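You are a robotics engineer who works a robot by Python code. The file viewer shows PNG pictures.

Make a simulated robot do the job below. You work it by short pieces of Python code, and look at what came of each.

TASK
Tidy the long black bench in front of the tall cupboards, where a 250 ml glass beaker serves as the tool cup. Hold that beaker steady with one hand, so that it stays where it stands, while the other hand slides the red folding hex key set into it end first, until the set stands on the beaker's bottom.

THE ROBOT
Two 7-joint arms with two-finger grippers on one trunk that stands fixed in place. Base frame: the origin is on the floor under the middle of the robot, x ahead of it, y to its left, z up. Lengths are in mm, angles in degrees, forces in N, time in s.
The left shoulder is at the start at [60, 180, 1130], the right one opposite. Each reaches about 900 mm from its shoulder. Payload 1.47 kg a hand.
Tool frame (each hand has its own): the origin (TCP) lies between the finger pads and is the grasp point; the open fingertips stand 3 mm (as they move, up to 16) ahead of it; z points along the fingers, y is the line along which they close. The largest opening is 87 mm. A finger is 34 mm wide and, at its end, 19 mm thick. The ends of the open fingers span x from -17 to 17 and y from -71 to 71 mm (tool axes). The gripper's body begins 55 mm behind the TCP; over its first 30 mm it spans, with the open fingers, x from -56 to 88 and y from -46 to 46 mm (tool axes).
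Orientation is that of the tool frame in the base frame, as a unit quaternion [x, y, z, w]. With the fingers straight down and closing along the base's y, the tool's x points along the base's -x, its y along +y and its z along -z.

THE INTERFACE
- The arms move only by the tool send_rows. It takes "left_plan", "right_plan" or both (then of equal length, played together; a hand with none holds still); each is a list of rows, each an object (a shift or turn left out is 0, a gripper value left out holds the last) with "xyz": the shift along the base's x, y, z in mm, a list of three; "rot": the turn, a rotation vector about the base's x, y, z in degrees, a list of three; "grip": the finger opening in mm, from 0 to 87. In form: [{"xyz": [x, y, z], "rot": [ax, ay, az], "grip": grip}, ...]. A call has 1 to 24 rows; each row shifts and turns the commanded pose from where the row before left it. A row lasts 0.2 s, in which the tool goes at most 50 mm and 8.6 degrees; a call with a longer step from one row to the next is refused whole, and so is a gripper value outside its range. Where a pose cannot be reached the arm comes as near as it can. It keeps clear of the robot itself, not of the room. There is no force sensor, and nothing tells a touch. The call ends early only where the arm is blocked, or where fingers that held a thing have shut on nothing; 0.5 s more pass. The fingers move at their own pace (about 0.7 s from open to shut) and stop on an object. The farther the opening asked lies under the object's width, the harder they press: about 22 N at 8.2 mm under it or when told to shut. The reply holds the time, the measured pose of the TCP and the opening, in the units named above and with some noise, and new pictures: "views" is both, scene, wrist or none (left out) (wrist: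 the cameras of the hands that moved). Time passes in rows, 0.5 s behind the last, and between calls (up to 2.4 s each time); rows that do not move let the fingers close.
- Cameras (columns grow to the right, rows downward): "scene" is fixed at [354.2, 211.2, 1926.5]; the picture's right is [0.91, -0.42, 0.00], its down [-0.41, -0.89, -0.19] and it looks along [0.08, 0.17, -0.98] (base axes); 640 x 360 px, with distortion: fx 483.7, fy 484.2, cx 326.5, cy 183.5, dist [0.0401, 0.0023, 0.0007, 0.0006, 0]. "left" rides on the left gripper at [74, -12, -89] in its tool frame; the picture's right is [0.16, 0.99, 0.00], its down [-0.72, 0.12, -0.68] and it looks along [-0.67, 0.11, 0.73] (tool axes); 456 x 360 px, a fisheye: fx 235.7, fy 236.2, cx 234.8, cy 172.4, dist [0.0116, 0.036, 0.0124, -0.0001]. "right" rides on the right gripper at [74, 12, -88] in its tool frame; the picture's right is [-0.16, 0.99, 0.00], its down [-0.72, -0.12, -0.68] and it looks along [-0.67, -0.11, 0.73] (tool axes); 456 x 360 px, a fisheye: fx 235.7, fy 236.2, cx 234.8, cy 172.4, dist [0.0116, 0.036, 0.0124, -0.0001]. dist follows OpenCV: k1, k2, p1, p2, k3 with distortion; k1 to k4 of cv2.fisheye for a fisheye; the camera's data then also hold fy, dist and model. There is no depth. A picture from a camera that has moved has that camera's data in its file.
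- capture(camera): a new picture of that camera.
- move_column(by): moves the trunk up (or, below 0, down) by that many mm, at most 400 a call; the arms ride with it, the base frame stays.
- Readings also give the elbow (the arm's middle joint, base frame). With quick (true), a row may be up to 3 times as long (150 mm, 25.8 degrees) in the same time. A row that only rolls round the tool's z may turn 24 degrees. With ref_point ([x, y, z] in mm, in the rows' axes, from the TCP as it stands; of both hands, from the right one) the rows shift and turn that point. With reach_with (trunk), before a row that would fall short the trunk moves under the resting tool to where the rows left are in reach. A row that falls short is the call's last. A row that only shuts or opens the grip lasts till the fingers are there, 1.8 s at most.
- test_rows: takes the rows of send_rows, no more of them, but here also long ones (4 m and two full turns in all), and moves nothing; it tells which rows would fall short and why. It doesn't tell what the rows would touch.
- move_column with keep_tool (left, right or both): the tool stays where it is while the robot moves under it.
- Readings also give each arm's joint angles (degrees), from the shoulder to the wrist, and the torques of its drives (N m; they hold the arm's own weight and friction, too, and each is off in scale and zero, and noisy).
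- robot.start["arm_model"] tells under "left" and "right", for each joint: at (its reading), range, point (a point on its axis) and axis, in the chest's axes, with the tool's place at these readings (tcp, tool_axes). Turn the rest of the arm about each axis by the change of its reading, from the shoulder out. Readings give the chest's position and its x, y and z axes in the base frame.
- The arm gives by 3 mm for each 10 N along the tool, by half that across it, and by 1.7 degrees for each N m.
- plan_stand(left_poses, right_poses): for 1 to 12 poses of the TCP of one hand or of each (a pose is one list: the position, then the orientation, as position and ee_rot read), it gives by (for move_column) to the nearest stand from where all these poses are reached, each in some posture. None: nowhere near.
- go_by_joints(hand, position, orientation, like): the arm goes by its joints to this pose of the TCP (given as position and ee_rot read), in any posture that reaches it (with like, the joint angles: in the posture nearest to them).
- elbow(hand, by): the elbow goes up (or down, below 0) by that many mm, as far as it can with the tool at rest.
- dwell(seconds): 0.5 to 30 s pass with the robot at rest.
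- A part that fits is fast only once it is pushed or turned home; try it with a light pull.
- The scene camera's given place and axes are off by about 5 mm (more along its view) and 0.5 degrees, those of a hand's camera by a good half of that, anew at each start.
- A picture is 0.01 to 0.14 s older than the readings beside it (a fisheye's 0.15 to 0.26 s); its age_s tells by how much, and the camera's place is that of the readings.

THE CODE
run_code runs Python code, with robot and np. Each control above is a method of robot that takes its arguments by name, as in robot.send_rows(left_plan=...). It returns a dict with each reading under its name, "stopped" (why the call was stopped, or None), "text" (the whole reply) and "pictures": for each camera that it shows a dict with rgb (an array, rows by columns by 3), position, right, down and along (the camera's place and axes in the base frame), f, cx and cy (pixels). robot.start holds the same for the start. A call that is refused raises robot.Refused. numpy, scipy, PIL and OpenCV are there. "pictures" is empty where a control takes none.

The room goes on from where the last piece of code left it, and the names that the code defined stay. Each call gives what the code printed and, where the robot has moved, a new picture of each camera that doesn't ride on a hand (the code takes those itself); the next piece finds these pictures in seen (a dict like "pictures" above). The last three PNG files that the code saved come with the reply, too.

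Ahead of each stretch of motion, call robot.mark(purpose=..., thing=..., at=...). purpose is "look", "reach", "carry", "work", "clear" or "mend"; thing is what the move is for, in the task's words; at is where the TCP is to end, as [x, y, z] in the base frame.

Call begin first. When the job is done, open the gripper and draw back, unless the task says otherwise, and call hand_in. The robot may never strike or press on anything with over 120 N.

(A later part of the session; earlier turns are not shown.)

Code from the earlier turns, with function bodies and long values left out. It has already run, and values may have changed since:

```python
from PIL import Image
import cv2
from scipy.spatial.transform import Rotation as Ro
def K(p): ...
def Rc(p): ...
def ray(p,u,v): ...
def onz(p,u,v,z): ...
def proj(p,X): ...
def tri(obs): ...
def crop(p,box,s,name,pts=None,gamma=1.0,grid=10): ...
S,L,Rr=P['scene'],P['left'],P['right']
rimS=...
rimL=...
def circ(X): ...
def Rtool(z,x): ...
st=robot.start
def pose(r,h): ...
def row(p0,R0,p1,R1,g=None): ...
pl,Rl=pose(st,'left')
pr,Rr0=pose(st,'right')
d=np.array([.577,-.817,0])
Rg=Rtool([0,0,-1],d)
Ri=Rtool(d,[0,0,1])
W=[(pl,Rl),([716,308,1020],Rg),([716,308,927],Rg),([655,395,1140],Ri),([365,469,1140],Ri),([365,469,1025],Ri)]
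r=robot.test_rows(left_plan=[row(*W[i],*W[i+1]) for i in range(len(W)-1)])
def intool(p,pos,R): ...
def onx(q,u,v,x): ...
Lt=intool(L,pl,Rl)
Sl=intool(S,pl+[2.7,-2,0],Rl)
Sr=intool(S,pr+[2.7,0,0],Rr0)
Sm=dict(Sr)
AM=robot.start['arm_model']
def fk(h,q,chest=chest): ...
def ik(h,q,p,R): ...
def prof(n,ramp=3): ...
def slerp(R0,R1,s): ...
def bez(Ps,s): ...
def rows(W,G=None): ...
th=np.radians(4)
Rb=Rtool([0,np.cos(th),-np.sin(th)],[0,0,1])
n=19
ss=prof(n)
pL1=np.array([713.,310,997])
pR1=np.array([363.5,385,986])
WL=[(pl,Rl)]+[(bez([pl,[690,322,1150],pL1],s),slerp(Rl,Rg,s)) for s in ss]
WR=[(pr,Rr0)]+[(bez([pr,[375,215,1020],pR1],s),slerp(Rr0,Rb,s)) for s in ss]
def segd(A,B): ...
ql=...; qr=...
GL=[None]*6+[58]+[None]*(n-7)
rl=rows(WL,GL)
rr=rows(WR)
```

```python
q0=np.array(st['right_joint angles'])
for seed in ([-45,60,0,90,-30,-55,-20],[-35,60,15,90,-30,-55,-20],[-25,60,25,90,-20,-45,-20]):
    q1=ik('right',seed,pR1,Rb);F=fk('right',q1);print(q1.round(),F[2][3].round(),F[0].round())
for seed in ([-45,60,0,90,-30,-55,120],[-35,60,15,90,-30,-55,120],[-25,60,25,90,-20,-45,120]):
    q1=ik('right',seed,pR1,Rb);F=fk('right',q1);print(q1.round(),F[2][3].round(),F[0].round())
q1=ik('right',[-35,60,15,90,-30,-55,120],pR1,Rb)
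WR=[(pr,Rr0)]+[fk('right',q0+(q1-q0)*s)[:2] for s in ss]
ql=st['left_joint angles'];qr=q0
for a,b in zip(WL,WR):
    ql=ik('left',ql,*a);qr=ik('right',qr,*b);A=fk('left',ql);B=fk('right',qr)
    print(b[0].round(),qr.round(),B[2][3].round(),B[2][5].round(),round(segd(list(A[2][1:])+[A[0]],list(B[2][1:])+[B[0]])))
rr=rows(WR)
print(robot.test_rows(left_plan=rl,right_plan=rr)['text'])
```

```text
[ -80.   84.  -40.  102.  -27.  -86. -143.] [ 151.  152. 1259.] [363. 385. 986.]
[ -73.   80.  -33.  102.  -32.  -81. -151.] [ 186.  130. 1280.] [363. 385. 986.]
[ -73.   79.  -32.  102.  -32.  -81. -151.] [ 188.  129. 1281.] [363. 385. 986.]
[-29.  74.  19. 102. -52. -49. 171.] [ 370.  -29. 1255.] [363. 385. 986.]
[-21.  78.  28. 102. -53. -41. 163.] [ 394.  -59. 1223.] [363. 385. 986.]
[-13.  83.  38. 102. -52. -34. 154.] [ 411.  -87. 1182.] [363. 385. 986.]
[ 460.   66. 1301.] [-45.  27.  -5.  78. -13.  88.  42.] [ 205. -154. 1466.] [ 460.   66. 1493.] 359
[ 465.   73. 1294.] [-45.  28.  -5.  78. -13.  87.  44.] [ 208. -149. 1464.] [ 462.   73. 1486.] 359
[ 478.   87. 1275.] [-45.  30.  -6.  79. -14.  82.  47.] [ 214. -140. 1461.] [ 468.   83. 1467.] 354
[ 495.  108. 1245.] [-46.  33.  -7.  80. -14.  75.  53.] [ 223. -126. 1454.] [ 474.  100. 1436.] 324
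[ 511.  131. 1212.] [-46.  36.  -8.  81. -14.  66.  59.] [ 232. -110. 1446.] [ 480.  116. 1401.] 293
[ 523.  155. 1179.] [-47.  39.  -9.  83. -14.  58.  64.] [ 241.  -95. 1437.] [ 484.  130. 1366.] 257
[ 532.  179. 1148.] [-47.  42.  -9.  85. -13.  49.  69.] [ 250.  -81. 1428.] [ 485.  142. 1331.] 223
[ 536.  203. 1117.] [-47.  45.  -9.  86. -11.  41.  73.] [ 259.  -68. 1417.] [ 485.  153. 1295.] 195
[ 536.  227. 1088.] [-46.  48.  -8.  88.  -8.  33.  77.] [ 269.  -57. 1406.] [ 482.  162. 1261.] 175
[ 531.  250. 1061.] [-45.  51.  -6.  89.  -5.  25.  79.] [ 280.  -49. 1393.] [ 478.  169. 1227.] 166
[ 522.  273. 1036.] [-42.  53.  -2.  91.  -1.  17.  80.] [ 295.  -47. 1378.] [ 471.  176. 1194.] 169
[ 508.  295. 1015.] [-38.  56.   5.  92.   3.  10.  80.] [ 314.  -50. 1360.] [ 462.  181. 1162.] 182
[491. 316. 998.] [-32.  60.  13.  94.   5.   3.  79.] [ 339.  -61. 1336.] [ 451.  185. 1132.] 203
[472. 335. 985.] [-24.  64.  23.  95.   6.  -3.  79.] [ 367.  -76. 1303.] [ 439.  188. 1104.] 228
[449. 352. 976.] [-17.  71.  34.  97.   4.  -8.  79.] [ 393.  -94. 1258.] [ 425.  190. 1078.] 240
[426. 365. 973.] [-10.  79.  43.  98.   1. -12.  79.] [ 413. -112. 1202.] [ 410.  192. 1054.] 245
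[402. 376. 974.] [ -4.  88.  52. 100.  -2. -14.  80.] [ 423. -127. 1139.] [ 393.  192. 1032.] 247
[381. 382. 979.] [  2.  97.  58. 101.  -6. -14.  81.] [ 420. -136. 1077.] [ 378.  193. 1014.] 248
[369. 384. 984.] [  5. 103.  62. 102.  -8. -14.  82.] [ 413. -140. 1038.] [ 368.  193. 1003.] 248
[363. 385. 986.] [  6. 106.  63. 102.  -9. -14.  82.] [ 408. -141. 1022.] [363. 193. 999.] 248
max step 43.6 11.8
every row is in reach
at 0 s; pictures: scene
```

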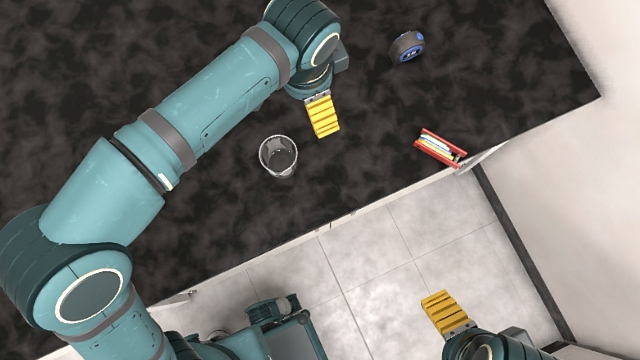

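```python
print('other bench',[onz(Rr,u,v,908).round() for u,v in [(35,16),(100,150)]])
az=np.radians(76);th=np.radians(3)
ub=np.array([np.cos(az),np.sin(az),0]);Rb=Rtool(ub*np.cos(th)+[0,0,-np.sin(th)],[0,0,1])
BK=np.array([363.5,468.8,0])
pR1=BK-ub*80+[0,0,985]
q1=ik('right',[0,85,50,100,-10,-30,90],pR1,Rb);print(q1.round(),fk('right',q1)[2][3].round())
for mode in (0,1):
    if mode==0: WR=[(pr,Rr0)]+[fk('right',q0+(q1-q0)*s)[:2] for s in ss];WR0=WR
    else: WR=[(pr,Rr0)]+[(bez([pr,[400,230,1030],pR1],s),slerp(Rr0,Rb,s)) for s in ss];WR1=WR
    ql=st['left_joint angles'];qr=q0
    for a,b in zip(WL,WR):
        ql=ik('left',ql,*a);qr=ik('right',qr,*b);A=fk('left',ql);B=fk('right',qr)
        print(b[0].round(),qr.round(),B[2][3].round(),B[2][5].round(),round(segd(list(A[2][1:])+[A[0]],list(B[2][1:])+[B[0]])))
    rr=rows(WR)
    print(robot.test_rows(left_plan=rl,right_plan=rr)['text'])
```

```text
other bench [array([ 303., -347.,  908.]), array([ 681., -356.,  908.])]
[ -0. 104.  58. 108. -19. -40.  97.] [ 409. -111. 1044.]
[ 460.   66. 1301.] [-45.  27.  -5.  78. -13.  88.  42.] [ 205. -154. 1466.] [ 460.   66. 1493.] 359
[ 464.   76. 1290.] [-45.  29.  -5.  78. -13.  87.  43.] [ 210. -148. 1463.] [ 464.   75. 1483.] 359
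[ 472.   96. 1263.] [-44.  31.  -4.  79. -12.  82.  44.] [ 220. -136. 1457.] [ 471.   91. 1455.] 348
[ 481.  127. 1218.] [-44.  35.  -4.  81. -10.  75.  46.] [ 236. -118. 1446.] [ 480.  113. 1410.] 313
[ 485.  158. 1168.] [-43.  40.  -3.  82.  -8.  67.  47.] [ 253.  -99. 1431.] [ 487.  134. 1359.] 272
[ 483.  188. 1120.] [-42.  44.  -2.  84.  -5.  59.  48.] [ 270.  -83. 1415.] [ 489.  152. 1309.] 239
[ 476.  216. 1074.] [-41.  49.   0.  86.  -2.  51.  49.] [ 286.  -70. 1397.] [ 486.  165. 1260.] 220
[ 463.  243. 1033.] [-39.  53.   3.  88.   2.  43.  49.] [ 302.  -59. 1378.] [ 480.  176. 1213.] 214
[446. 268. 997.] [-37.  57.   6.  90.   6.  35.  49.] [ 318.  -52. 1357.] [ 469.  185. 1169.] 220
[426. 291. 968.] [-33.  61.  11.  92.  11.  28.  48.] [ 336.  -50. 1334.] [ 455.  191. 1130.] 234
[405. 314. 946.] [-29.  65.  17.  94.  15.  20.  46.] [ 355.  -53. 1307.] [ 438.  196. 1095.] 255
[384. 334. 932.] [-24.  70.  25.  96.  19.  13.  44.] [ 376.  -62. 1274.] [ 420.  200. 1065.] 271
[365. 353. 925.] [-18.  76.  33.  98.  21.   5.  42.] [ 397.  -76. 1232.] [ 399.  202. 1040.] 274
[349. 369. 925.] [-12.  83.  42.  99.  21.  -3.  41.] [ 413.  -92. 1180.] [ 379.  204. 1020.] 274
[337. 381. 931.] [ -5.  92.  51. 101.  20. -11.  41.] [ 419. -108. 1118.] [ 358.  206. 1006.] 270
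[331. 391. 942.] [  0. 102.  58. 103.  16. -18.  41.] [ 413. -119. 1053.] [339. 206. 997.] 260
[331. 395. 957.] [  5. 112.  65. 105.  11. -25.  43.] [ 395. -124.  991.] [322. 207. 993.] 249
[336. 395. 972.] [  8. 118.  69. 107.   3. -30.  52.] [ 377. -123.  956.] [308. 206. 993.] 237
[341. 393. 981.] [  7. 118.  68. 108.  -6. -34.  65.] [ 377. -122.  956.] [300. 205. 994.] 230
[344. 391. 985.] [  7. 118.  68. 108.  -8. -36.  69.] [ 377. -122.  956.] [298. 205. 995.] 227
max step 59.1 11.91
every row is in reach
[ 460.   66. 1301.] [-45.  27.  -5.  78. -13.  88.  42.] [ 205. -154. 1466.] [ 460.   66. 1493.] 359
[ 459.   71. 1293.] [-44.  27.  -5.  79. -12.  87.  43.] [ 206. -154. 1465.] [ 461.   67. 1485.] 359
[ 455.   82. 1275.] [-44.  28.  -4.  81.  -9.  84.  46.] [ 209. -153. 1464.] [ 464.   69. 1467.] 359
[ 448.  100. 1247.] [-43.  29.  -4.  85.  -4.  78.  50.] [ 215. -152. 1461.] [ 466.   72. 1436.] 343
[ 441.  120. 1218.] [-41.  30.  -3.  89.   2.  71.  52.] [ 222. -150. 1458.] [ 468.   74. 1403.] 314
[ 433.  140. 1190.] [-40.  31.  -2.  93.   8.  65.  54.] [ 230. -148. 1453.] [ 468.   77. 1368.] 291
[ 426.  160. 1164.] [-38.  33.  -1.  97.  14.  58.  55.] [ 240. -145. 1448.] [ 465.   79. 1334.] 275
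[ 419.  180. 1140.] [-36.  34.   1. 100.  21.  51.  55.] [ 251. -143. 1441.] [ 461.   82. 1300.] 265
[ 412.  200. 1117.] [-34.  37.   4. 103.  28.  44.  53.] [ 266. -141. 1431.] [ 455.   86. 1266.] 263
[ 405.  219. 1096.] [-30.  40.   9. 106.  36.  37.  49.] [ 283. -140. 1418.] [ 446.   90. 1232.] 265
[ 398.  239. 1077.] [-25.  43.  15. 109.  45.  29.  44.] [ 306. -143. 1400.] [ 436.   96. 1199.] 264
[ 391.  259. 1059.] [-19.  48.  24. 111.  55.  21.  36.] [ 335. -152. 1371.] [ 423.  103. 1167.] 255
[ 384.  279. 1044.] [ -8.  57.  38. 112.  66.   9.  23.] [ 376. -172. 1316.] [ 409.  112. 1136.] 246
[ 377.  299. 1029.] [  7.  79.  60. 113.  66. -13.  10.] [ 423. -207. 1175.] [ 392.  123. 1107.] 240
[ 370.  318. 1017.] [ 11.  95.  68. 113.  50. -24.  17.] [ 422. -198. 1074.] [ 374.  136. 1079.] 234
[ 363.  338. 1006.] [ 13. 108.  72. 113.  38. -30.  23.] [ 403. -179. 1001.] [ 355.  152. 1053.] 230
[356. 358. 997.] [ 14. 118.  74. 112.  25. -33.  29.] [ 377. -156.  948.] [ 335.  169. 1029.] 228
[350. 375. 990.] [ 11. 118.  71. 110.   7. -33.  51.] [ 377. -140.  951.] [ 315.  187. 1010.] 226
[346. 387. 986.] [  8. 118.  69. 109.  -4. -34.  64.] [ 377. -127.  955.] [303. 199. 999.] 226
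[344. 391. 985.] [  7. 118.  68. 108.  -8. -36.  69.] [ 377. -122.  956.] [298. 205. 995.] 227
max step 36.2 7.74
every row is in reach
at 0 s; pictures: scene
```

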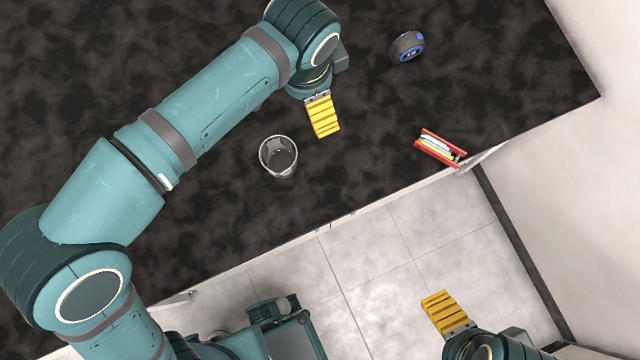

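```python
from scipy.optimize import minimize
n=21;ss=prof(n)
def mk(x): return [(pr,Rr0)]+[(bez([pr,[370+x[3]*3,215,1050],pR1],s),Ro.from_rotvec(np.radians(x[:3])*4*s*(1-s))*slerp(Rr0,Rb,s)) for s in ss]
def cost(x):
    q=q0;c=0;W=mk(x)
    for a,b in zip(W,W[1:]):
        q2=ik('right',q,*b);c+=((q2-q)**2).sum()+200*max(0,np.degrees((b[1]*a[1].inv()).magnitude())-8.0)**2;q=q2
    return c+0.2*(np.array(x)**2).sum()
res=minimize(cost,np.zeros(4),method='Nelder-Mead',options=dict(maxfev=90,initial_simplex=np.r_[np.zeros((1,4)),np.eye(4)*8]))
print(res.x,res.fun,cost(np.zeros(4)))
WR=mk(res.x)
WL=[(pl,Rl)]+[(bez([pl,[690,322,1150],pL1],s),slerp(Rl,Rg,s)) for s in ss]
ql=st['left_joint angles'];qr=q0
for a,b in zip(WL,WR):
    ql=ik('left',ql,*a);qr=ik('right',qr,*b);A=fk('left',ql);B=fk('right',qr)
    print(b[0].round(),qr.round(),B[2][3].round(),B[2][5].round(),round(segd(list(A[2][1:])+[A[0]],list(B[2][1:])+[B[0]])))
GL=[None]*8+[58]+[None]*(n-9)
rl=rows(WL,GL);rr=rows(WR)
print(robot.test_rows(left_plan=rl,right_plan=rr)['text'])
```

```text
[ 16.6606342    6.80087419  13.86081927 -10.62871225] 2993.0527587533647 7106.2164607219365
[ 460.   66. 1301.] [-45.  27.  -5.  78. -13.  88.  42.] [ 205. -154. 1466.] [ 460.   66. 1493.] 359
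[ 457.   70. 1294.] [-44.  27.  -4.  79. -11.  87.  42.] [ 205. -157. 1466.] [ 461.   64. 1487.] 359
[ 450.   79. 1279.] [-43.  27.  -3.  82.  -7.  83.  43.] [ 206. -162. 1466.] [ 463.   59. 1470.] 359
[ 439.   94. 1256.] [-40.  26.  -2.  87.   0.  78.  42.] [ 211. -168. 1464.] [ 466.   52. 1442.] 353
[ 427.  111. 1231.] [-37.  27.  -0.  91.   8.  72.  41.] [ 218. -172. 1461.] [ 469.   48. 1408.] 329
[ 416.  127. 1207.] [-34.  28.   1.  95.  15.  68.  39.] [ 229. -174. 1456.] [ 472.   45. 1372.] 311
[ 406.  144. 1185.] [-32.  30.   3.  99.  23.  64.  36.] [ 242. -173. 1448.] [ 474.   46. 1336.] 298
[ 397.  161. 1163.] [-29.  33.   6. 102.  30.  60.  33.] [ 258. -171. 1439.] [ 474.   48. 1299.] 290
[ 388.  178. 1143.] [-26.  36.   8. 104.  37.  57.  30.] [ 275. -168. 1427.] [ 472.   53. 1262.] 276
[ 381.  196. 1123.] [-24.  39.  11. 106.  44.  54.  27.] [ 294. -164. 1412.] [ 468.   59. 1226.] 264
[ 373.  213. 1105.] [-22.  43.  14. 108.  51.  51.  23.] [ 313. -160. 1395.] [ 462.   66. 1192.] 256
[ 367.  231. 1088.] [-19.  47.  16. 109.  58.  48.  20.] [ 332. -155. 1375.] [ 454.   75. 1160.] 251
[ 362.  249. 1072.] [-17.  51.  20. 110.  66.  44.  16.] [ 349. -151. 1354.] [ 443.   84. 1130.] 249
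[ 357.  267. 1057.] [-15.  56.  23. 111.  74.  41.  11.] [ 366. -147. 1330.] [ 430.   95. 1102.] 249
[ 353.  285. 1043.] [-13.  60.  26. 111.  83.  38.   4.] [ 381. -144. 1304.] [ 415.  106. 1078.] 249
[ 349.  303. 1030.] [-12.  65.  30. 112.  95.  36.  -4.] [ 394. -138. 1276.] [ 398.  119. 1057.] 249
[ 347.  321. 1019.] [-11.  70.  32. 112. 108.  35. -15.] [ 402. -128. 1252.] [ 379.  133. 1038.] 248
[ 345.  340. 1008.] [-13.  73.  32. 112. 122.  38. -25.] [ 404. -109. 1237.] [ 358.  149. 1023.] 246
[344. 359. 999.] [-17.  76.  32. 111. 135.  44. -31.] [ 401.  -84. 1228.] [ 337.  167. 1011.] 233
[344. 376. 991.] [-20.  78.  32. 110. 145.  49. -36.] [ 395.  -60. 1220.] [ 316.  186. 1002.] 215
[344. 387. 987.] [-22.  80.  32. 109. 151.  53. -38.] [ 390.  -44. 1216.] [303. 199. 997.] 203
[344. 391. 985.] [-23.  80.  32. 108. 153.  54. -39.] [ 388.  -37. 1214.] [298. 205. 995.] 197
max step 30.1 6.81
max step 32.0 8.48
every row is in reach
at 0 s; pictures: scene
```

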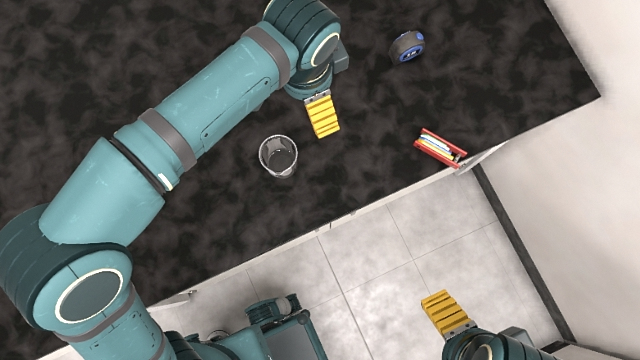

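```python
t=robot.test_rows(right_plan=rr+[{'xyz':list(ub*70+[0,0,-5])},{'xyz':list(-ub*120+[0,0,40])}]);print(t['text'])
if 'every row is in reach' in t['text']:
    robot.mark(purpose='reach',thing='red folding hex key set (left hand) and glass beaker (right hand)',at=[float(v) for v in pL1])
    r=robot.send_rows(left_plan=rl,right_plan=rr);print(r['text'])
    cL=(pL1.copy(),Rg);cR=(pR1.copy(),Rb);r1=r
    def snap(names=('scene','left','right'),save=True):
        Q={}
        for c in names:
            p=robot.capture(camera=c)['pictures'][c];Q[c]=p
            if save:
                im=Image.fromarray((255*(p['rgb']/255.)**.8).astype(np.uint8)); im.resize((im.width*2,im.height*2),Image.LANCZOS).save(c+'.png')
        return Q
    P1=snap()
```

```text
every row is in reach
t: 4.7
left_position: [712.5, 309.9, 997.1]
left_ee_rot: [0.889, -0.458, -0.001, 0.0]
left_width: 59.5
left_joint angles: [1.7, 59.0, -18.1, 48.6, -4.4, 70.0, 116.0]
left_joint torques: [-7.55, -24.25, 2.79, -6.78, -0.19, -0.07, -0.3]
left_elbow: [391.7, 254.6, 1270.7]
right_position: [343.0, 392.3, 984.9]
right_ee_rot: [0.571, 0.447, 0.541, -0.426]
right_width: 86.8
right_joint angles: [-25.1, 79.5, 30.2, 108.1, 153.0, 54.7, -36.3]
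right_joint torques: [-6.09, -20.17, 8.07, -2.98, -0.73, 1.21, -0.2]
right_elbow: [381.3, -30.3, 1220.9]
left joints allow a turn about the tool's z of: [310.0, -60.0]
right joints allow a turn about the tool's z of: [260.0, -100.0]
trunk travel left (down, up): [-130.0, 100.0]
chest position: [30.5, 0.6, 1130.4]
chest axes: [[1.0, 0.0, 0.0], [0.0, 1.0, 0.0], [0.0, 0.0, 1.0]]
at 5 s; pictures: scene, scene.png, left.png, right.png
```

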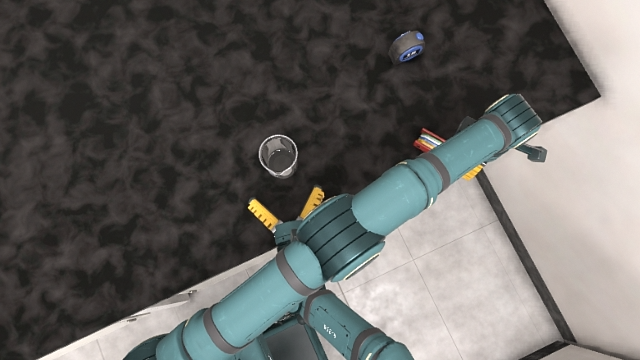

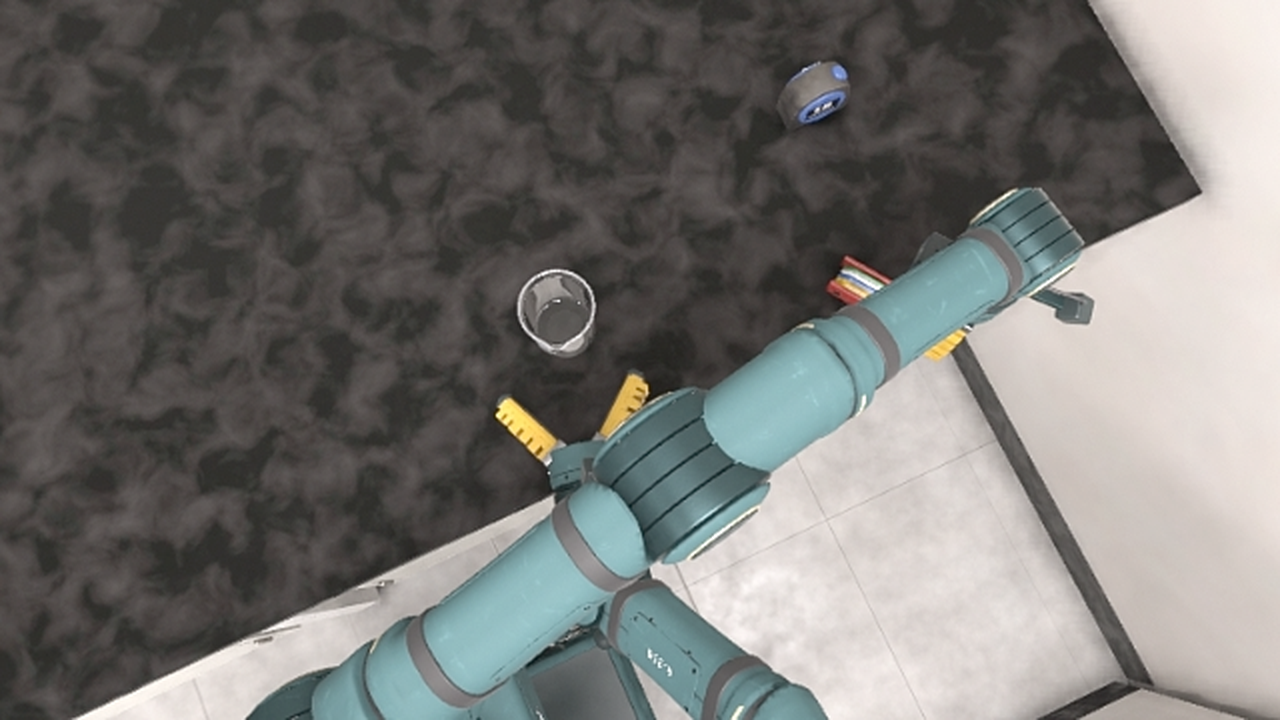

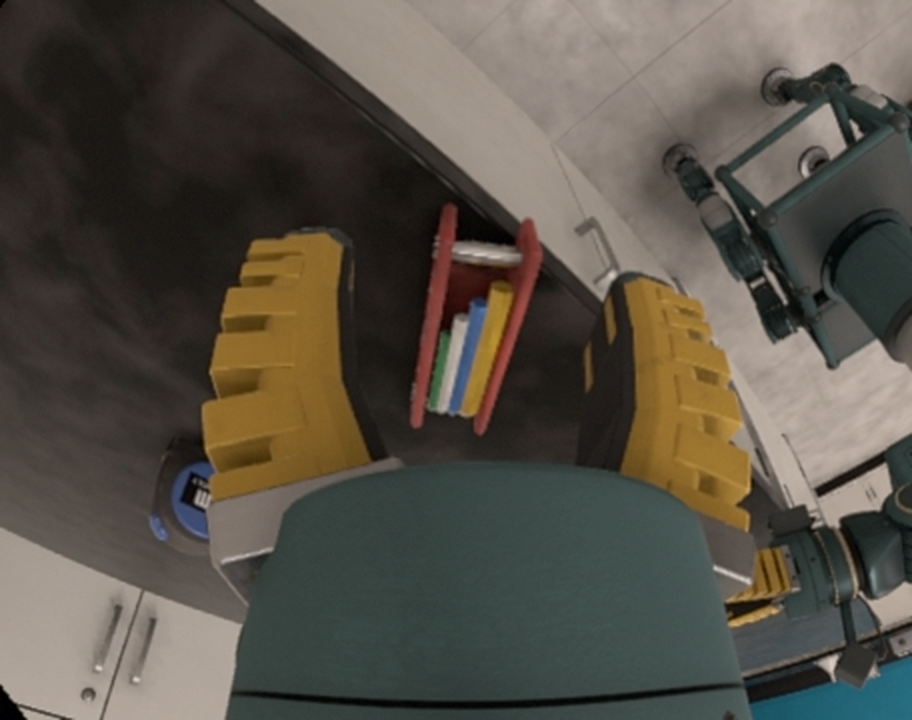

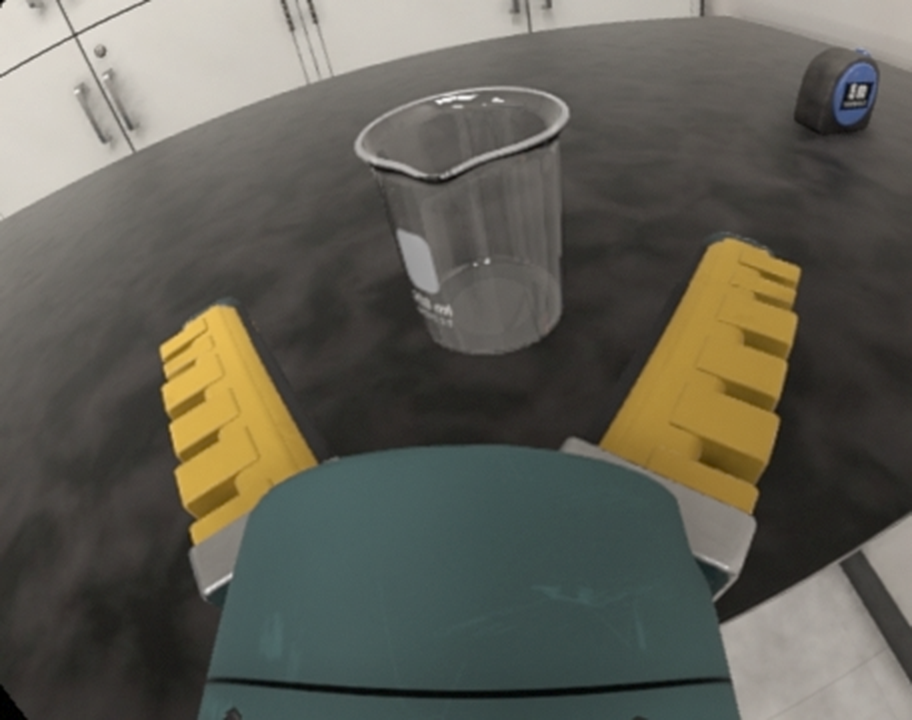

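```python
L1,R1,S1=P1['left'],P1['right'],P1['scene']
crop(L1,(190,92,290,228),8,'a.png',gamma=.6)
crop(R1,(168,34,298,186),7,'b.png',gamma=.7)
crop(L1,(95,105,385,275),4,'c.png',gamma=.5)
```

```text
at 5 s; pictures: a.png, b.png, c.png
```

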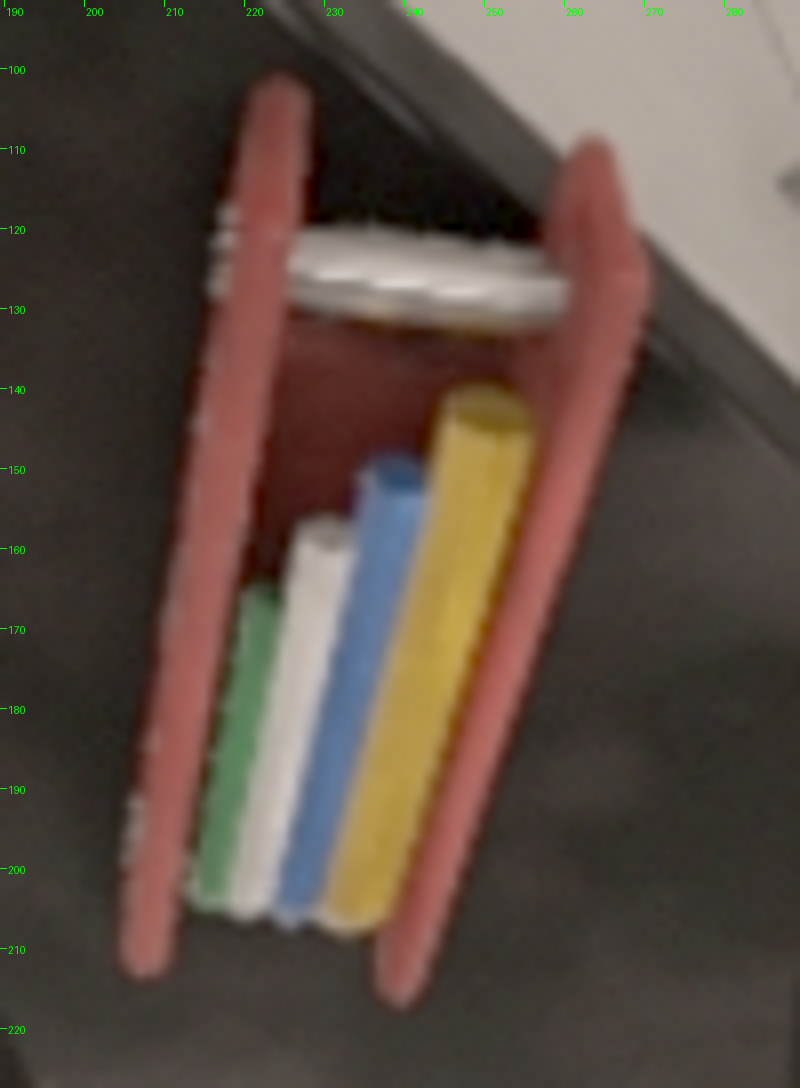

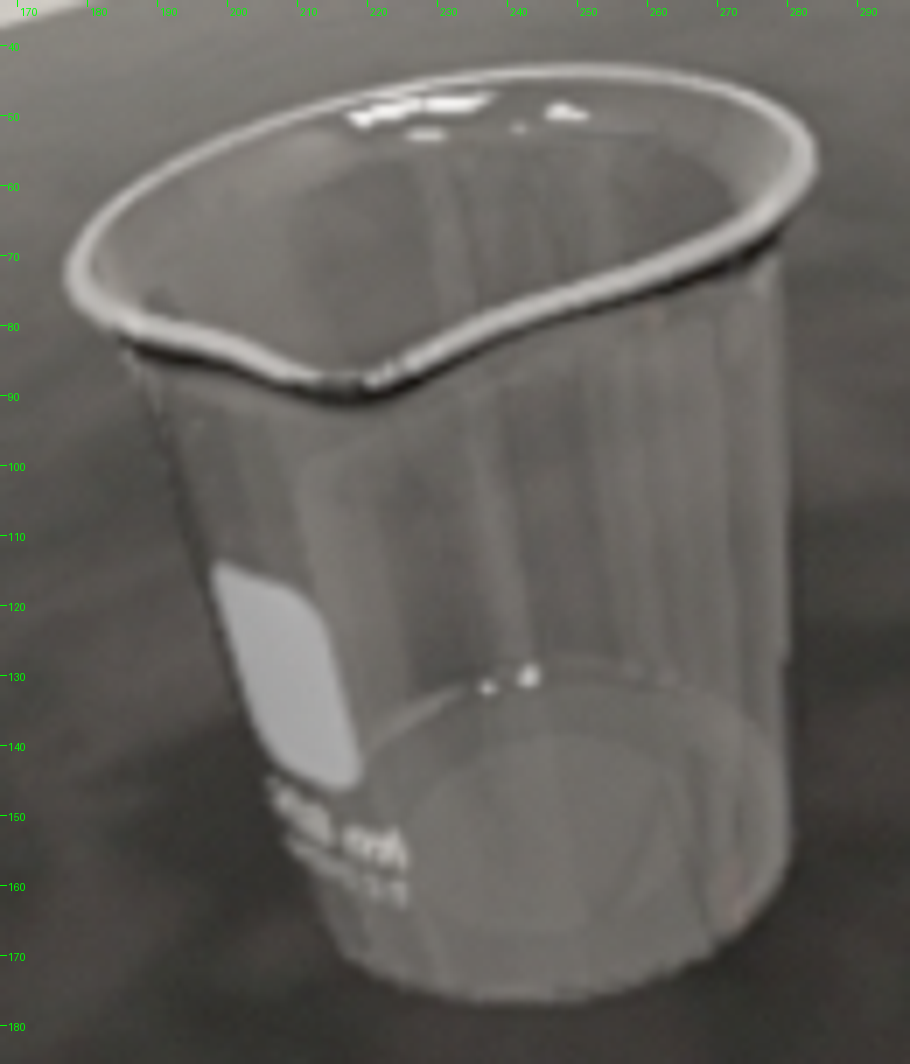

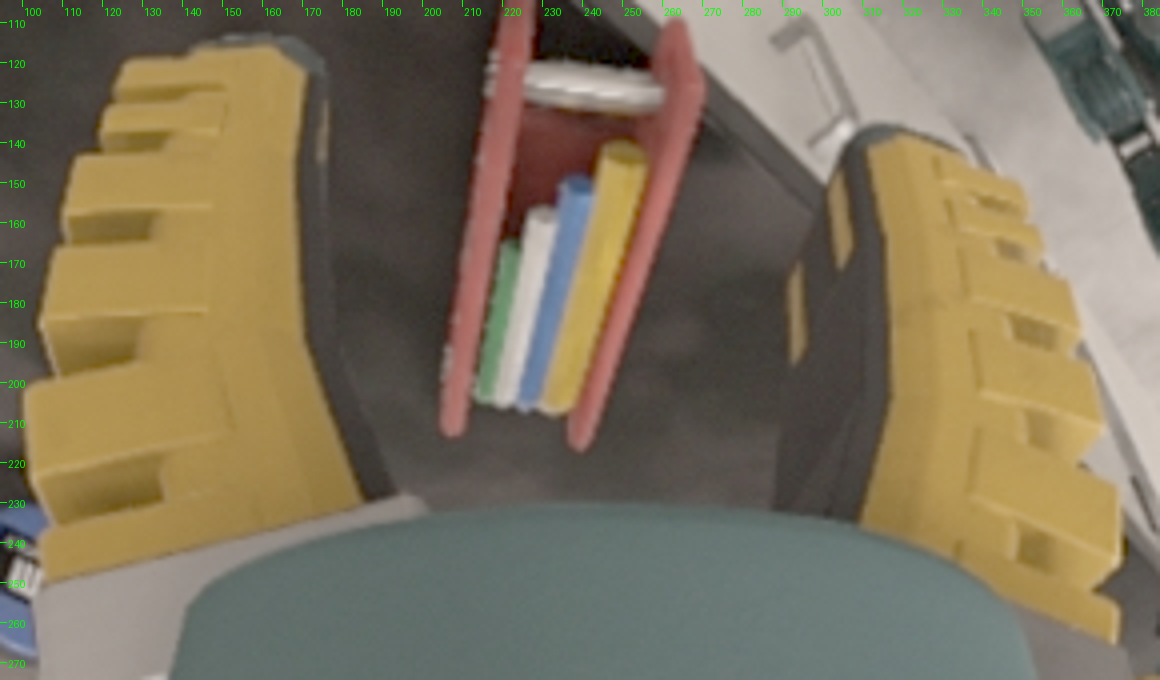

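```python
from scipy.optimize import least_squares
from scipy.ndimage import map_coordinates
def rays(p,uv):
    a=np.array(uv,float).reshape(-1,1,2)
    x=(cv2.fisheye.undistortPoints(a,K(p),np.array(p['dist'],float)) if p['model']=='fisheye' else cv2.undistortPoints(a,K(p),np.array(p['dist'],float))).reshape(-1,2)
    d=np.c_[x,np.ones(len(x))]@Rc(p).T;return d/np.linalg.norm(d,axis=1)[:,None]
def redhull(p,box,fr=.45):
    a=p['rgb'][box[1]:box[3],box[0]:box[2]].astype(np.float32)
    red=a[...,0]-a[...,1]-np.abs(a[...,1]-a[...,2])
    s=8;up=cv2.resize(red,None,fx=s,fy=s,interpolation=cv2.INTER_CUBIC)
    m=(up>fr*np.percentile(red[red>.4*red.max()],60)).astype(np.uint8)
    cs=[c for c in cv2.findContours(m,cv2.RETR_EXTERNAL,cv2.CHAIN_APPROX_NONE)[0] if len(c)>100]
    return (np.concatenate(cs).reshape(-1,2)+.5)/s-.5+box[:2]
HS=redhull(S,(400,115,490,185));HL=redhull(L,(125,115,205,180));HL1=redhull(L1,(190,92,290,228))
def edge(p,a,b,n=8,w=5):
    a=np.array(a,float);b=np.array(b,float);g=p['rgb'].astype(float).mean(2);t=(b-a)/np.linalg.norm(b-a);nn=np.array([-t[1],t[0]]);out=[]
    for s in np.linspace(0,1,n):
        o=np.arange(-w,w+.01,.1);c=a+(b-a)*s
        v=np.mean([map_coordinates(g,((c+t*k)[None]+o[:,None]*nn)[:,::-1].T,order=3) for k in (-1,0,1)],0)
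        out.append(c+nn*o[np.argmax(np.abs(np.gradient(v)))])
    return np.array(out)
ES=np.r_[edge(S,(160,300),(430,174.5),10,3),edge(S,(520,133),(595,98),4,3)];EL=edge(L,(143.3,20),(145,95),6,3)
ER1=edge(R1,(365,309),(450,260),5,4)
rimR=[(178.3,72),(181.5,64),(190,57.3),(200,52.5),(215,47.6),(232,44.5),(250,43.3),(265,44.7),(276,48.5),(282.5,55.5),(279.5,62.5),(272,67.8),(260,72.5),(250,76),(183,79)]
sideR=[(189,92),(193.5,106),(198,120),(203,135),(208.5,155),(279,80),(280,100),(280.2,120),(280.3,145)]
botR=[(216.5,170),(224,173.7),(233,176),(243,176.7),(253,175.6),(262,172.7),(270,168.5),(277,162)]
crop(L1,(190,92,290,228),8,'a.png',gamma=.6,pts=HL1[::8])
crop(R1,(168,34,298,186),7,'b.png',gamma=.7,pts=rimR+sideR+botR)
pl1,Rl1=pose(r1,'left');pr1,Rr1=pose(r1,'right')
def adj(p,e):
    q=dict(p);R=Rc(p);q['position']=p['position']+R@e[:3];R=R@Ro.from_rotvec(np.radians(e[3:6])).as_matrix()
    q['right'],q['down'],q['along']=R.T;return q
def boxpts(c,yaw,Ln,W,H,zb,rr_):
    a=np.array([np.cos(yaw),np.sin(yaw),0]);b=np.array([-a[1],a[0],0])
    return np.array([np.r_[c,zb+H/2]+i*a*(Ln/2-rr_)+j*b*(W/2-rr_)+[0,0,k*(H/2-rr_)] for i in(-1,1) for j in(-1,1) for k in(-1,1)])
def hullres(p,Hh,X,rr_,dil,nd=24):
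    c=X.mean(0)-p['position'];c/=np.linalg.norm(c);u=np.cross(p['down'],c);u/=np.linalg.norm(u);v=np.cross(c,u)
    D=rays(p,Hh);o=np.c_[D@u,D@v]/(D@c)[:,None];Y=X-p['position'];m=np.c_[Y@u,Y@v]/(Y@c)[:,None]
    an=np.linspace(0,2*np.pi,nd,endpoint=False);N=np.c_[np.cos(an),np.sin(an)]
    return ((m@N.T+(rr_/(Y@c))[:,None]).max(0)-(o@N.T).max(0))*p['f']+dil
def rimres(p,uv,c,z,r):
    an=np.linspace(0,2*np.pi,360);Q=proj(p,np.c_[c[0]+r*np.cos(an),c[1]+r*np.sin(an),np.full(360,z)]);out=[]
    for x in np.array(uv,float):
        i=min(np.argmin(((Q-x)**2).sum(1)),358);t=Q[i+1]-Q[i];t/=np.linalg.norm(t);w=x-Q[i];out.append(t[0]*w[1]-t[1]*w[0])
    return np.array(out)
def lineres(p,uv,a,d,r=0):
    D=rays(p,uv);nn=np.cross(D,d);nn/=np.linalg.norm(nn,axis=1)[:,None];w=a-p['position']
    dist=nn@w
    rng=np.linalg.norm(np.cross(w,d))/np.linalg.norm(np.cross(D,d),axis=1)
    return ((np.abs(dist)-r) if r else dist)/rng*p['f']
Lt=intool(L,pl,Rl);Rt=intool(Rr,pr,Rr0)
symL=[((74.5,138),(391.3,177.5)),((76,163.5),(390.7,197)),((88,215),(384,239)),((100.5,250),(377.2,267.5))]
symR=[((400.3,133.5),(80,173)),((399,158.5),(80.5,192.5)),((389.5,209),(87.5,234)),((378.5,244),(94.5,262.5))]
def onx2(q,uv,x):
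    d=rays(q,[uv])[0];return q['position']+d*(x-q['position'][0])/d[0]
def resid(x,split=False):
    eS,eL,eR=x[:6],x[6:12],x[12:18];c=x[18:20];yaw,Ln,W,H,zb,y0,sl=x[20:27];bc=x[27:29];zr,rrim,rb=x[29:32];dil=x[32:34]
    s,l,l1,r_,r1_=adj(S,eS),adj(L,eL),adj(L1,eL),adj(Rr,eR),adj(R1,eR)
    X=boxpts(c,yaw,Ln,W,H,zb,2);o={}
    o['prior']=np.r_[eS/[3,3,5,.35,.35,.35],eL/[1.8,1.8,2.2,.25,.25,.25],eR/[1.8,1.8,2.2,.25,.25,.25],(dil-.2)/.3,sl/.02]
    o['hS']=hullres(s,HS,X,2,dil[0])/.6;o['hL']=hullres(l,HL,X,2,dil[1])/.8;o['hL1']=hullres(l1,HL1,X,2,dil[1])/.8
    o['rS']=rimres(s,rimS,bc,zr,rrim)/.4;o['rL']=rimres(l,rimL,bc,zr,rrim)/.6;o['rR']=rimres(r1_,rimR,bc,zr,rrim)/.6
    o['side']=lineres(r1_,sideR,np.r_[bc,950],np.array([0,0,1.]),rb)/.8
    o['bot']=rimres(r1_,botR,bc,zb+.7,rb-1.3)/1.0
    e0=np.array([500,y0,zb]);ed=np.array([1,sl,0])
    o['eS']=lineres(s,ES,e0,ed)/.6;o['eL']=lineres(l,EL,e0,ed)/.7
    a=np.array([np.cos(yaw),np.sin(yaw),0]);b=np.array([-a[1],a[0],0])
    piv=x[34:37];o['piv']=np.r_[proj(s,piv)[0]-(418,146),proj(l,piv)[0]-(173.3,133),proj(r_,piv)[0]-(377,101.2)]/.6
    sy=[]
    for q,e,sym in ((Lt,eL,symL),):
        q=adj(q,e)
        for u,v in sym:
            A=onx2(q,u,17);B=onx2(q,v,17);sy+=[(A[1]+B[1])/1.0,(A[2]-B[2])/1.0]
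        sy.append((onx2(q,sym[0][1],17)[1]-onx2(q,sym[0][0],17)[1]-142)/2)
    o['sym']=np.array(sy)
    return o if split else np.concatenate(list(o.values()))
x0=np.r_[np.zeros(18),683,355,np.arctan2(-.817,.577),108,35,27,910,312,0,363.5,469,1005,37,34,.2,.2,642,378,925]
sol=least_squares(resid,x0,loss='soft_l1',diff_step=None,x_scale='jac');x=sol.x
sd=np.sqrt(np.diag(np.linalg.inv(sol.jac.T@sol.jac)))
np.set_printoptions(suppress=True,precision=2,linewidth=160)
print(x[:6],x[6:12],x[12:18]);print(sd[:18])
for nme,v,s_ in zip('cx cy yaw L W H zb y0 sl bx by zr rrim rb d0 d1'.split(),x[18:],sd[18:]): print(nme,round(v,3),round(s_,2))
for k,v in resid(x,True).items(): print(k,v)
```

```text
[-0.43  0.68 11.5  -0.01 -0.21  0.27] [-2.18  0.79  0.68  0.21 -0.    0.01] [ 0.54 -1.38  1.36 -0.56  0.53 -0.09]
[2.78 2.73 3.57 0.16 0.17 0.17 0.43 1.31 1.43 0.19 0.11 0.15 1.16 1.58 2.02 0.27 0.25 0.23]
cx 674.509 0.63
cy 354.112 0.45
yaw -0.983 0.01
L 101.713 1.14
W 35.102 0.63
H 28.589 1.44
zb 921.656 1.44
y0 312.539 0.78
sl 0.001 0.0
bx 364.179 0.92
by 466.695 0.76
zr 1008.777 1.46
rrim 36.373 0.28
rb 32.53 0.39
d0 0.369 0.2
d1 0.103 0.23
prior [-0.14  0.23  2.3  -0.04 -0.6   0.76 -1.21  0.44  0.31  0.84 -0.    0.04  0.3  -0.77  0.62 -2.22  2.14 -0.35  0.56 -0.32  0.03]
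hS [-0.2  -0.43 -0.28 -0.63  0.07  0.43  0.76  0.85 -0.12 -0.08 -0.05 -0.08 -0.1  -0.43 -1.08 -0.54 -0.26  0.06  0.36  0.33 -0.03  0.23  0.11 -0.03]
hL [ 0.98 -0.44 -0.25 -0.22 -0.37 -0.27  0.09  0.24  0.1  -0.09  0.59  0.23 -0.17 -0.93 -0.86  0.09 -0.46 -0.43 -0.02  0.23  0.53  0.68  1.26  1.2 ]
hL1 [-0.17  0.2  -0.28 -0.06  0.13  0.26  0.34 -0.33 -0.21 -0.05 -0.07 -0.09 -0.08 -0.2   0.11  0.26  0.11  0.05  0.02 -0.15 -0.05  0.11  0.18 -0.08]
rS [-0.26  0.18  0.32 -0.15  0.4  -0.13 -0.49 -0.37 -0.64 -0.28 -1.12 -0.94]
rL [ 0.29  0.51  0.38 -0.01 -0.2  -0.27 -0.11  0.08 -0.3   0.13  0.4 ]
rR [-0.83  0.73  1.16  0.94  0.69  0.15  0.09 -0.15 -0.84 -0.24  0.6   0.62 -0.17  0.46  0.65]
side [ 0.44  0.06 -0.27 -0.76  0.03  0.6   0.49 -0.34 -1.22]
bot [ 0.97 -0.06 -0.53 -0.52 -0.25 -0.1   0.35  0.81]
eS [ 0.62 -0.16 -0.16 -0.46 -0.56 -0.48 -0.69 -0.54 -0.36 -0.47  0.13 -0.29  0.2  -0.31]
eL [0.6  0.59 0.64 0.74 0.87 1.16]
piv [-0.14  0.67  0.38  0.34  0.05  0.11]
sym [ 0.23 -0.15  0.6  -1.28 -0.09 -0.35 -0.25  0.25  0.97]
at 5 s; pictures: a.png, b.png
```

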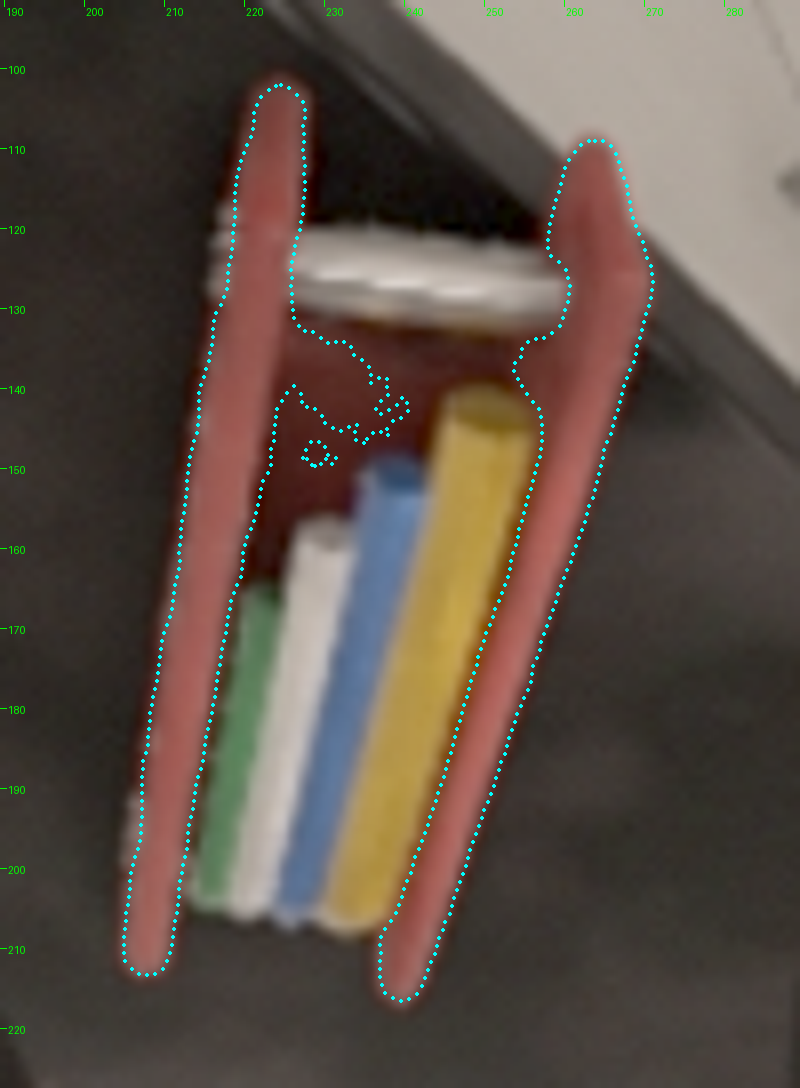

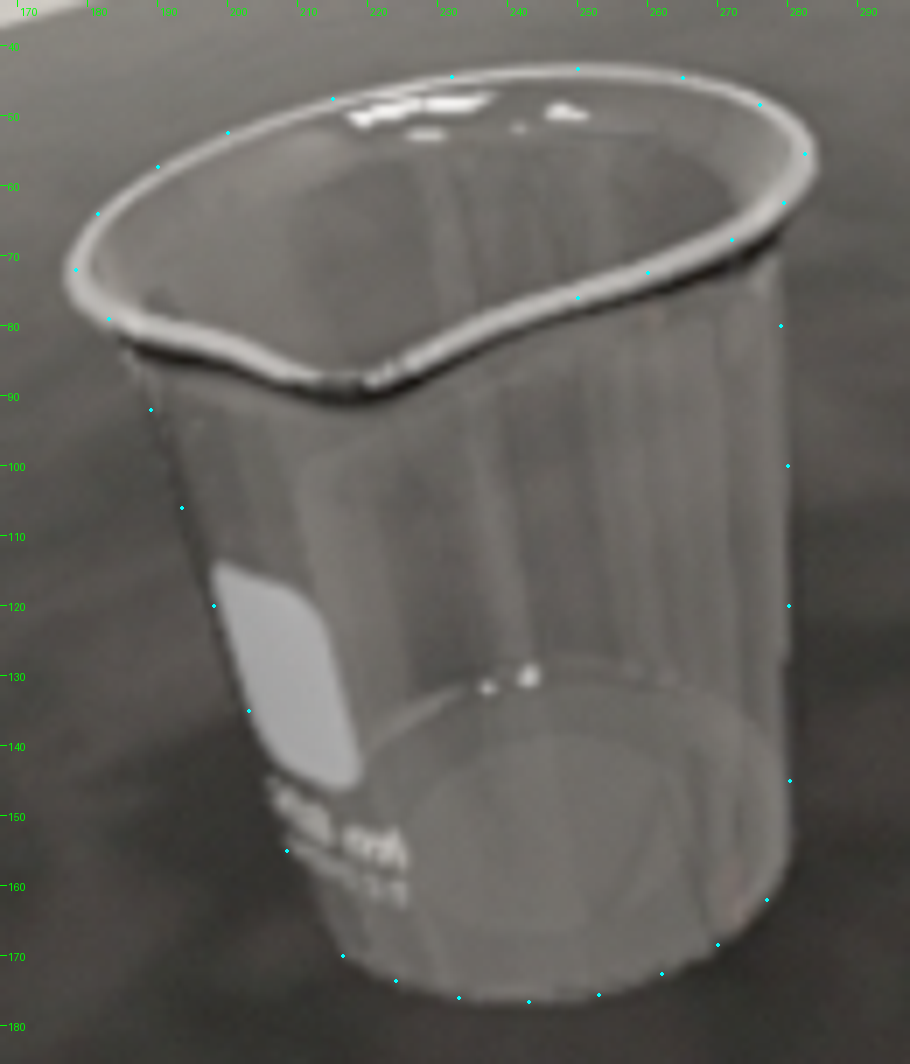

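```python
eS,eL,eR=x[:6],x[6:12],x[12:18];X1=x.copy()
La=adj(Lt,eL)
print('left finger yellow inner edge',[onx2(La,p,14).round(1)[1:] for p in [(171,123),(168.5,142),(170,188),(184.5,229)]])
print('right finger yellow inner edge',[onx2(La,p,14).round(1)[1:] for p in [(311,142),(316,163),(317,205),(309,235)]])
print('ribs L',[onx2(La,p,17).round(1)[1:] for p in [(125,119),(113,143.5),(108,166.5),(100.5,200),(104.5,238)]])
print('ribs R',[onx2(La,p,17).round(1)[1:] for p in [(350,150),(361.5,174),(367.5,193),(374,226),(373.5,258)]])
print('pad L',[onx2(La,p,13).round(1)[1:] for p in [(167,113.5),(175,120),(175,150),(177,190),(191,227)]])
print('pad R',[onx2(La,p,13).round(1)[1:] for p in [(314,135.5),(307,140),(310,165),(311,203),(303,232)]])
crop(L1,(275,125,385,270),7,'a.png',gamma=.45)
crop(L1,(350,235,456,355),8,'b.png',gamma=.5)
crop(S1,(235,125,345,255),8,'c.png',gamma=.7)
print('spout',onz(adj(S,eS),277,175.3,1007),onz(adj(R1,eR),216,88.5,1007))
```

```text
left finger yellow inner edge [array([-34.4,   5.1]), array([-32.2,  -9.9]), array([-26.3, -35.2]), array([-19.2, -50.6])]
right finger yellow inner edge [array([34.3,  5.4]), array([ 32.3, -11.2]), array([ 25.9, -36. ]), array([ 19.7, -49.2])]
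ribs L [array([-55.1,  -0. ]), array([-53.1, -18.6]), array([-49.7, -31.7]), array([-46.4, -46.6]), array([-40.3, -59.1])]
ribs R [array([54. , -0.3]), array([ 52.7, -18.2]), array([ 50.4, -30. ]), array([ 45.8, -46.8]), array([ 39.8, -59.6])]
pad L [array([-38.7,  15.3]), array([-33.4,   9.8]), array([-28.7, -13.4]), array([-24. , -34.8]), array([-17.5, -48.9])]
pad R [array([38.9, 14. ]), array([33.2,  8.3]), array([ 29.5, -12. ]), array([ 24.2, -34.4]), array([ 18.3, -47.5])]
spout [ 345.2   427.75 1007.  ] [ 347.28  428.64 1007.  ]
at 5 s; pictures: a.png, b.png, c.png
```

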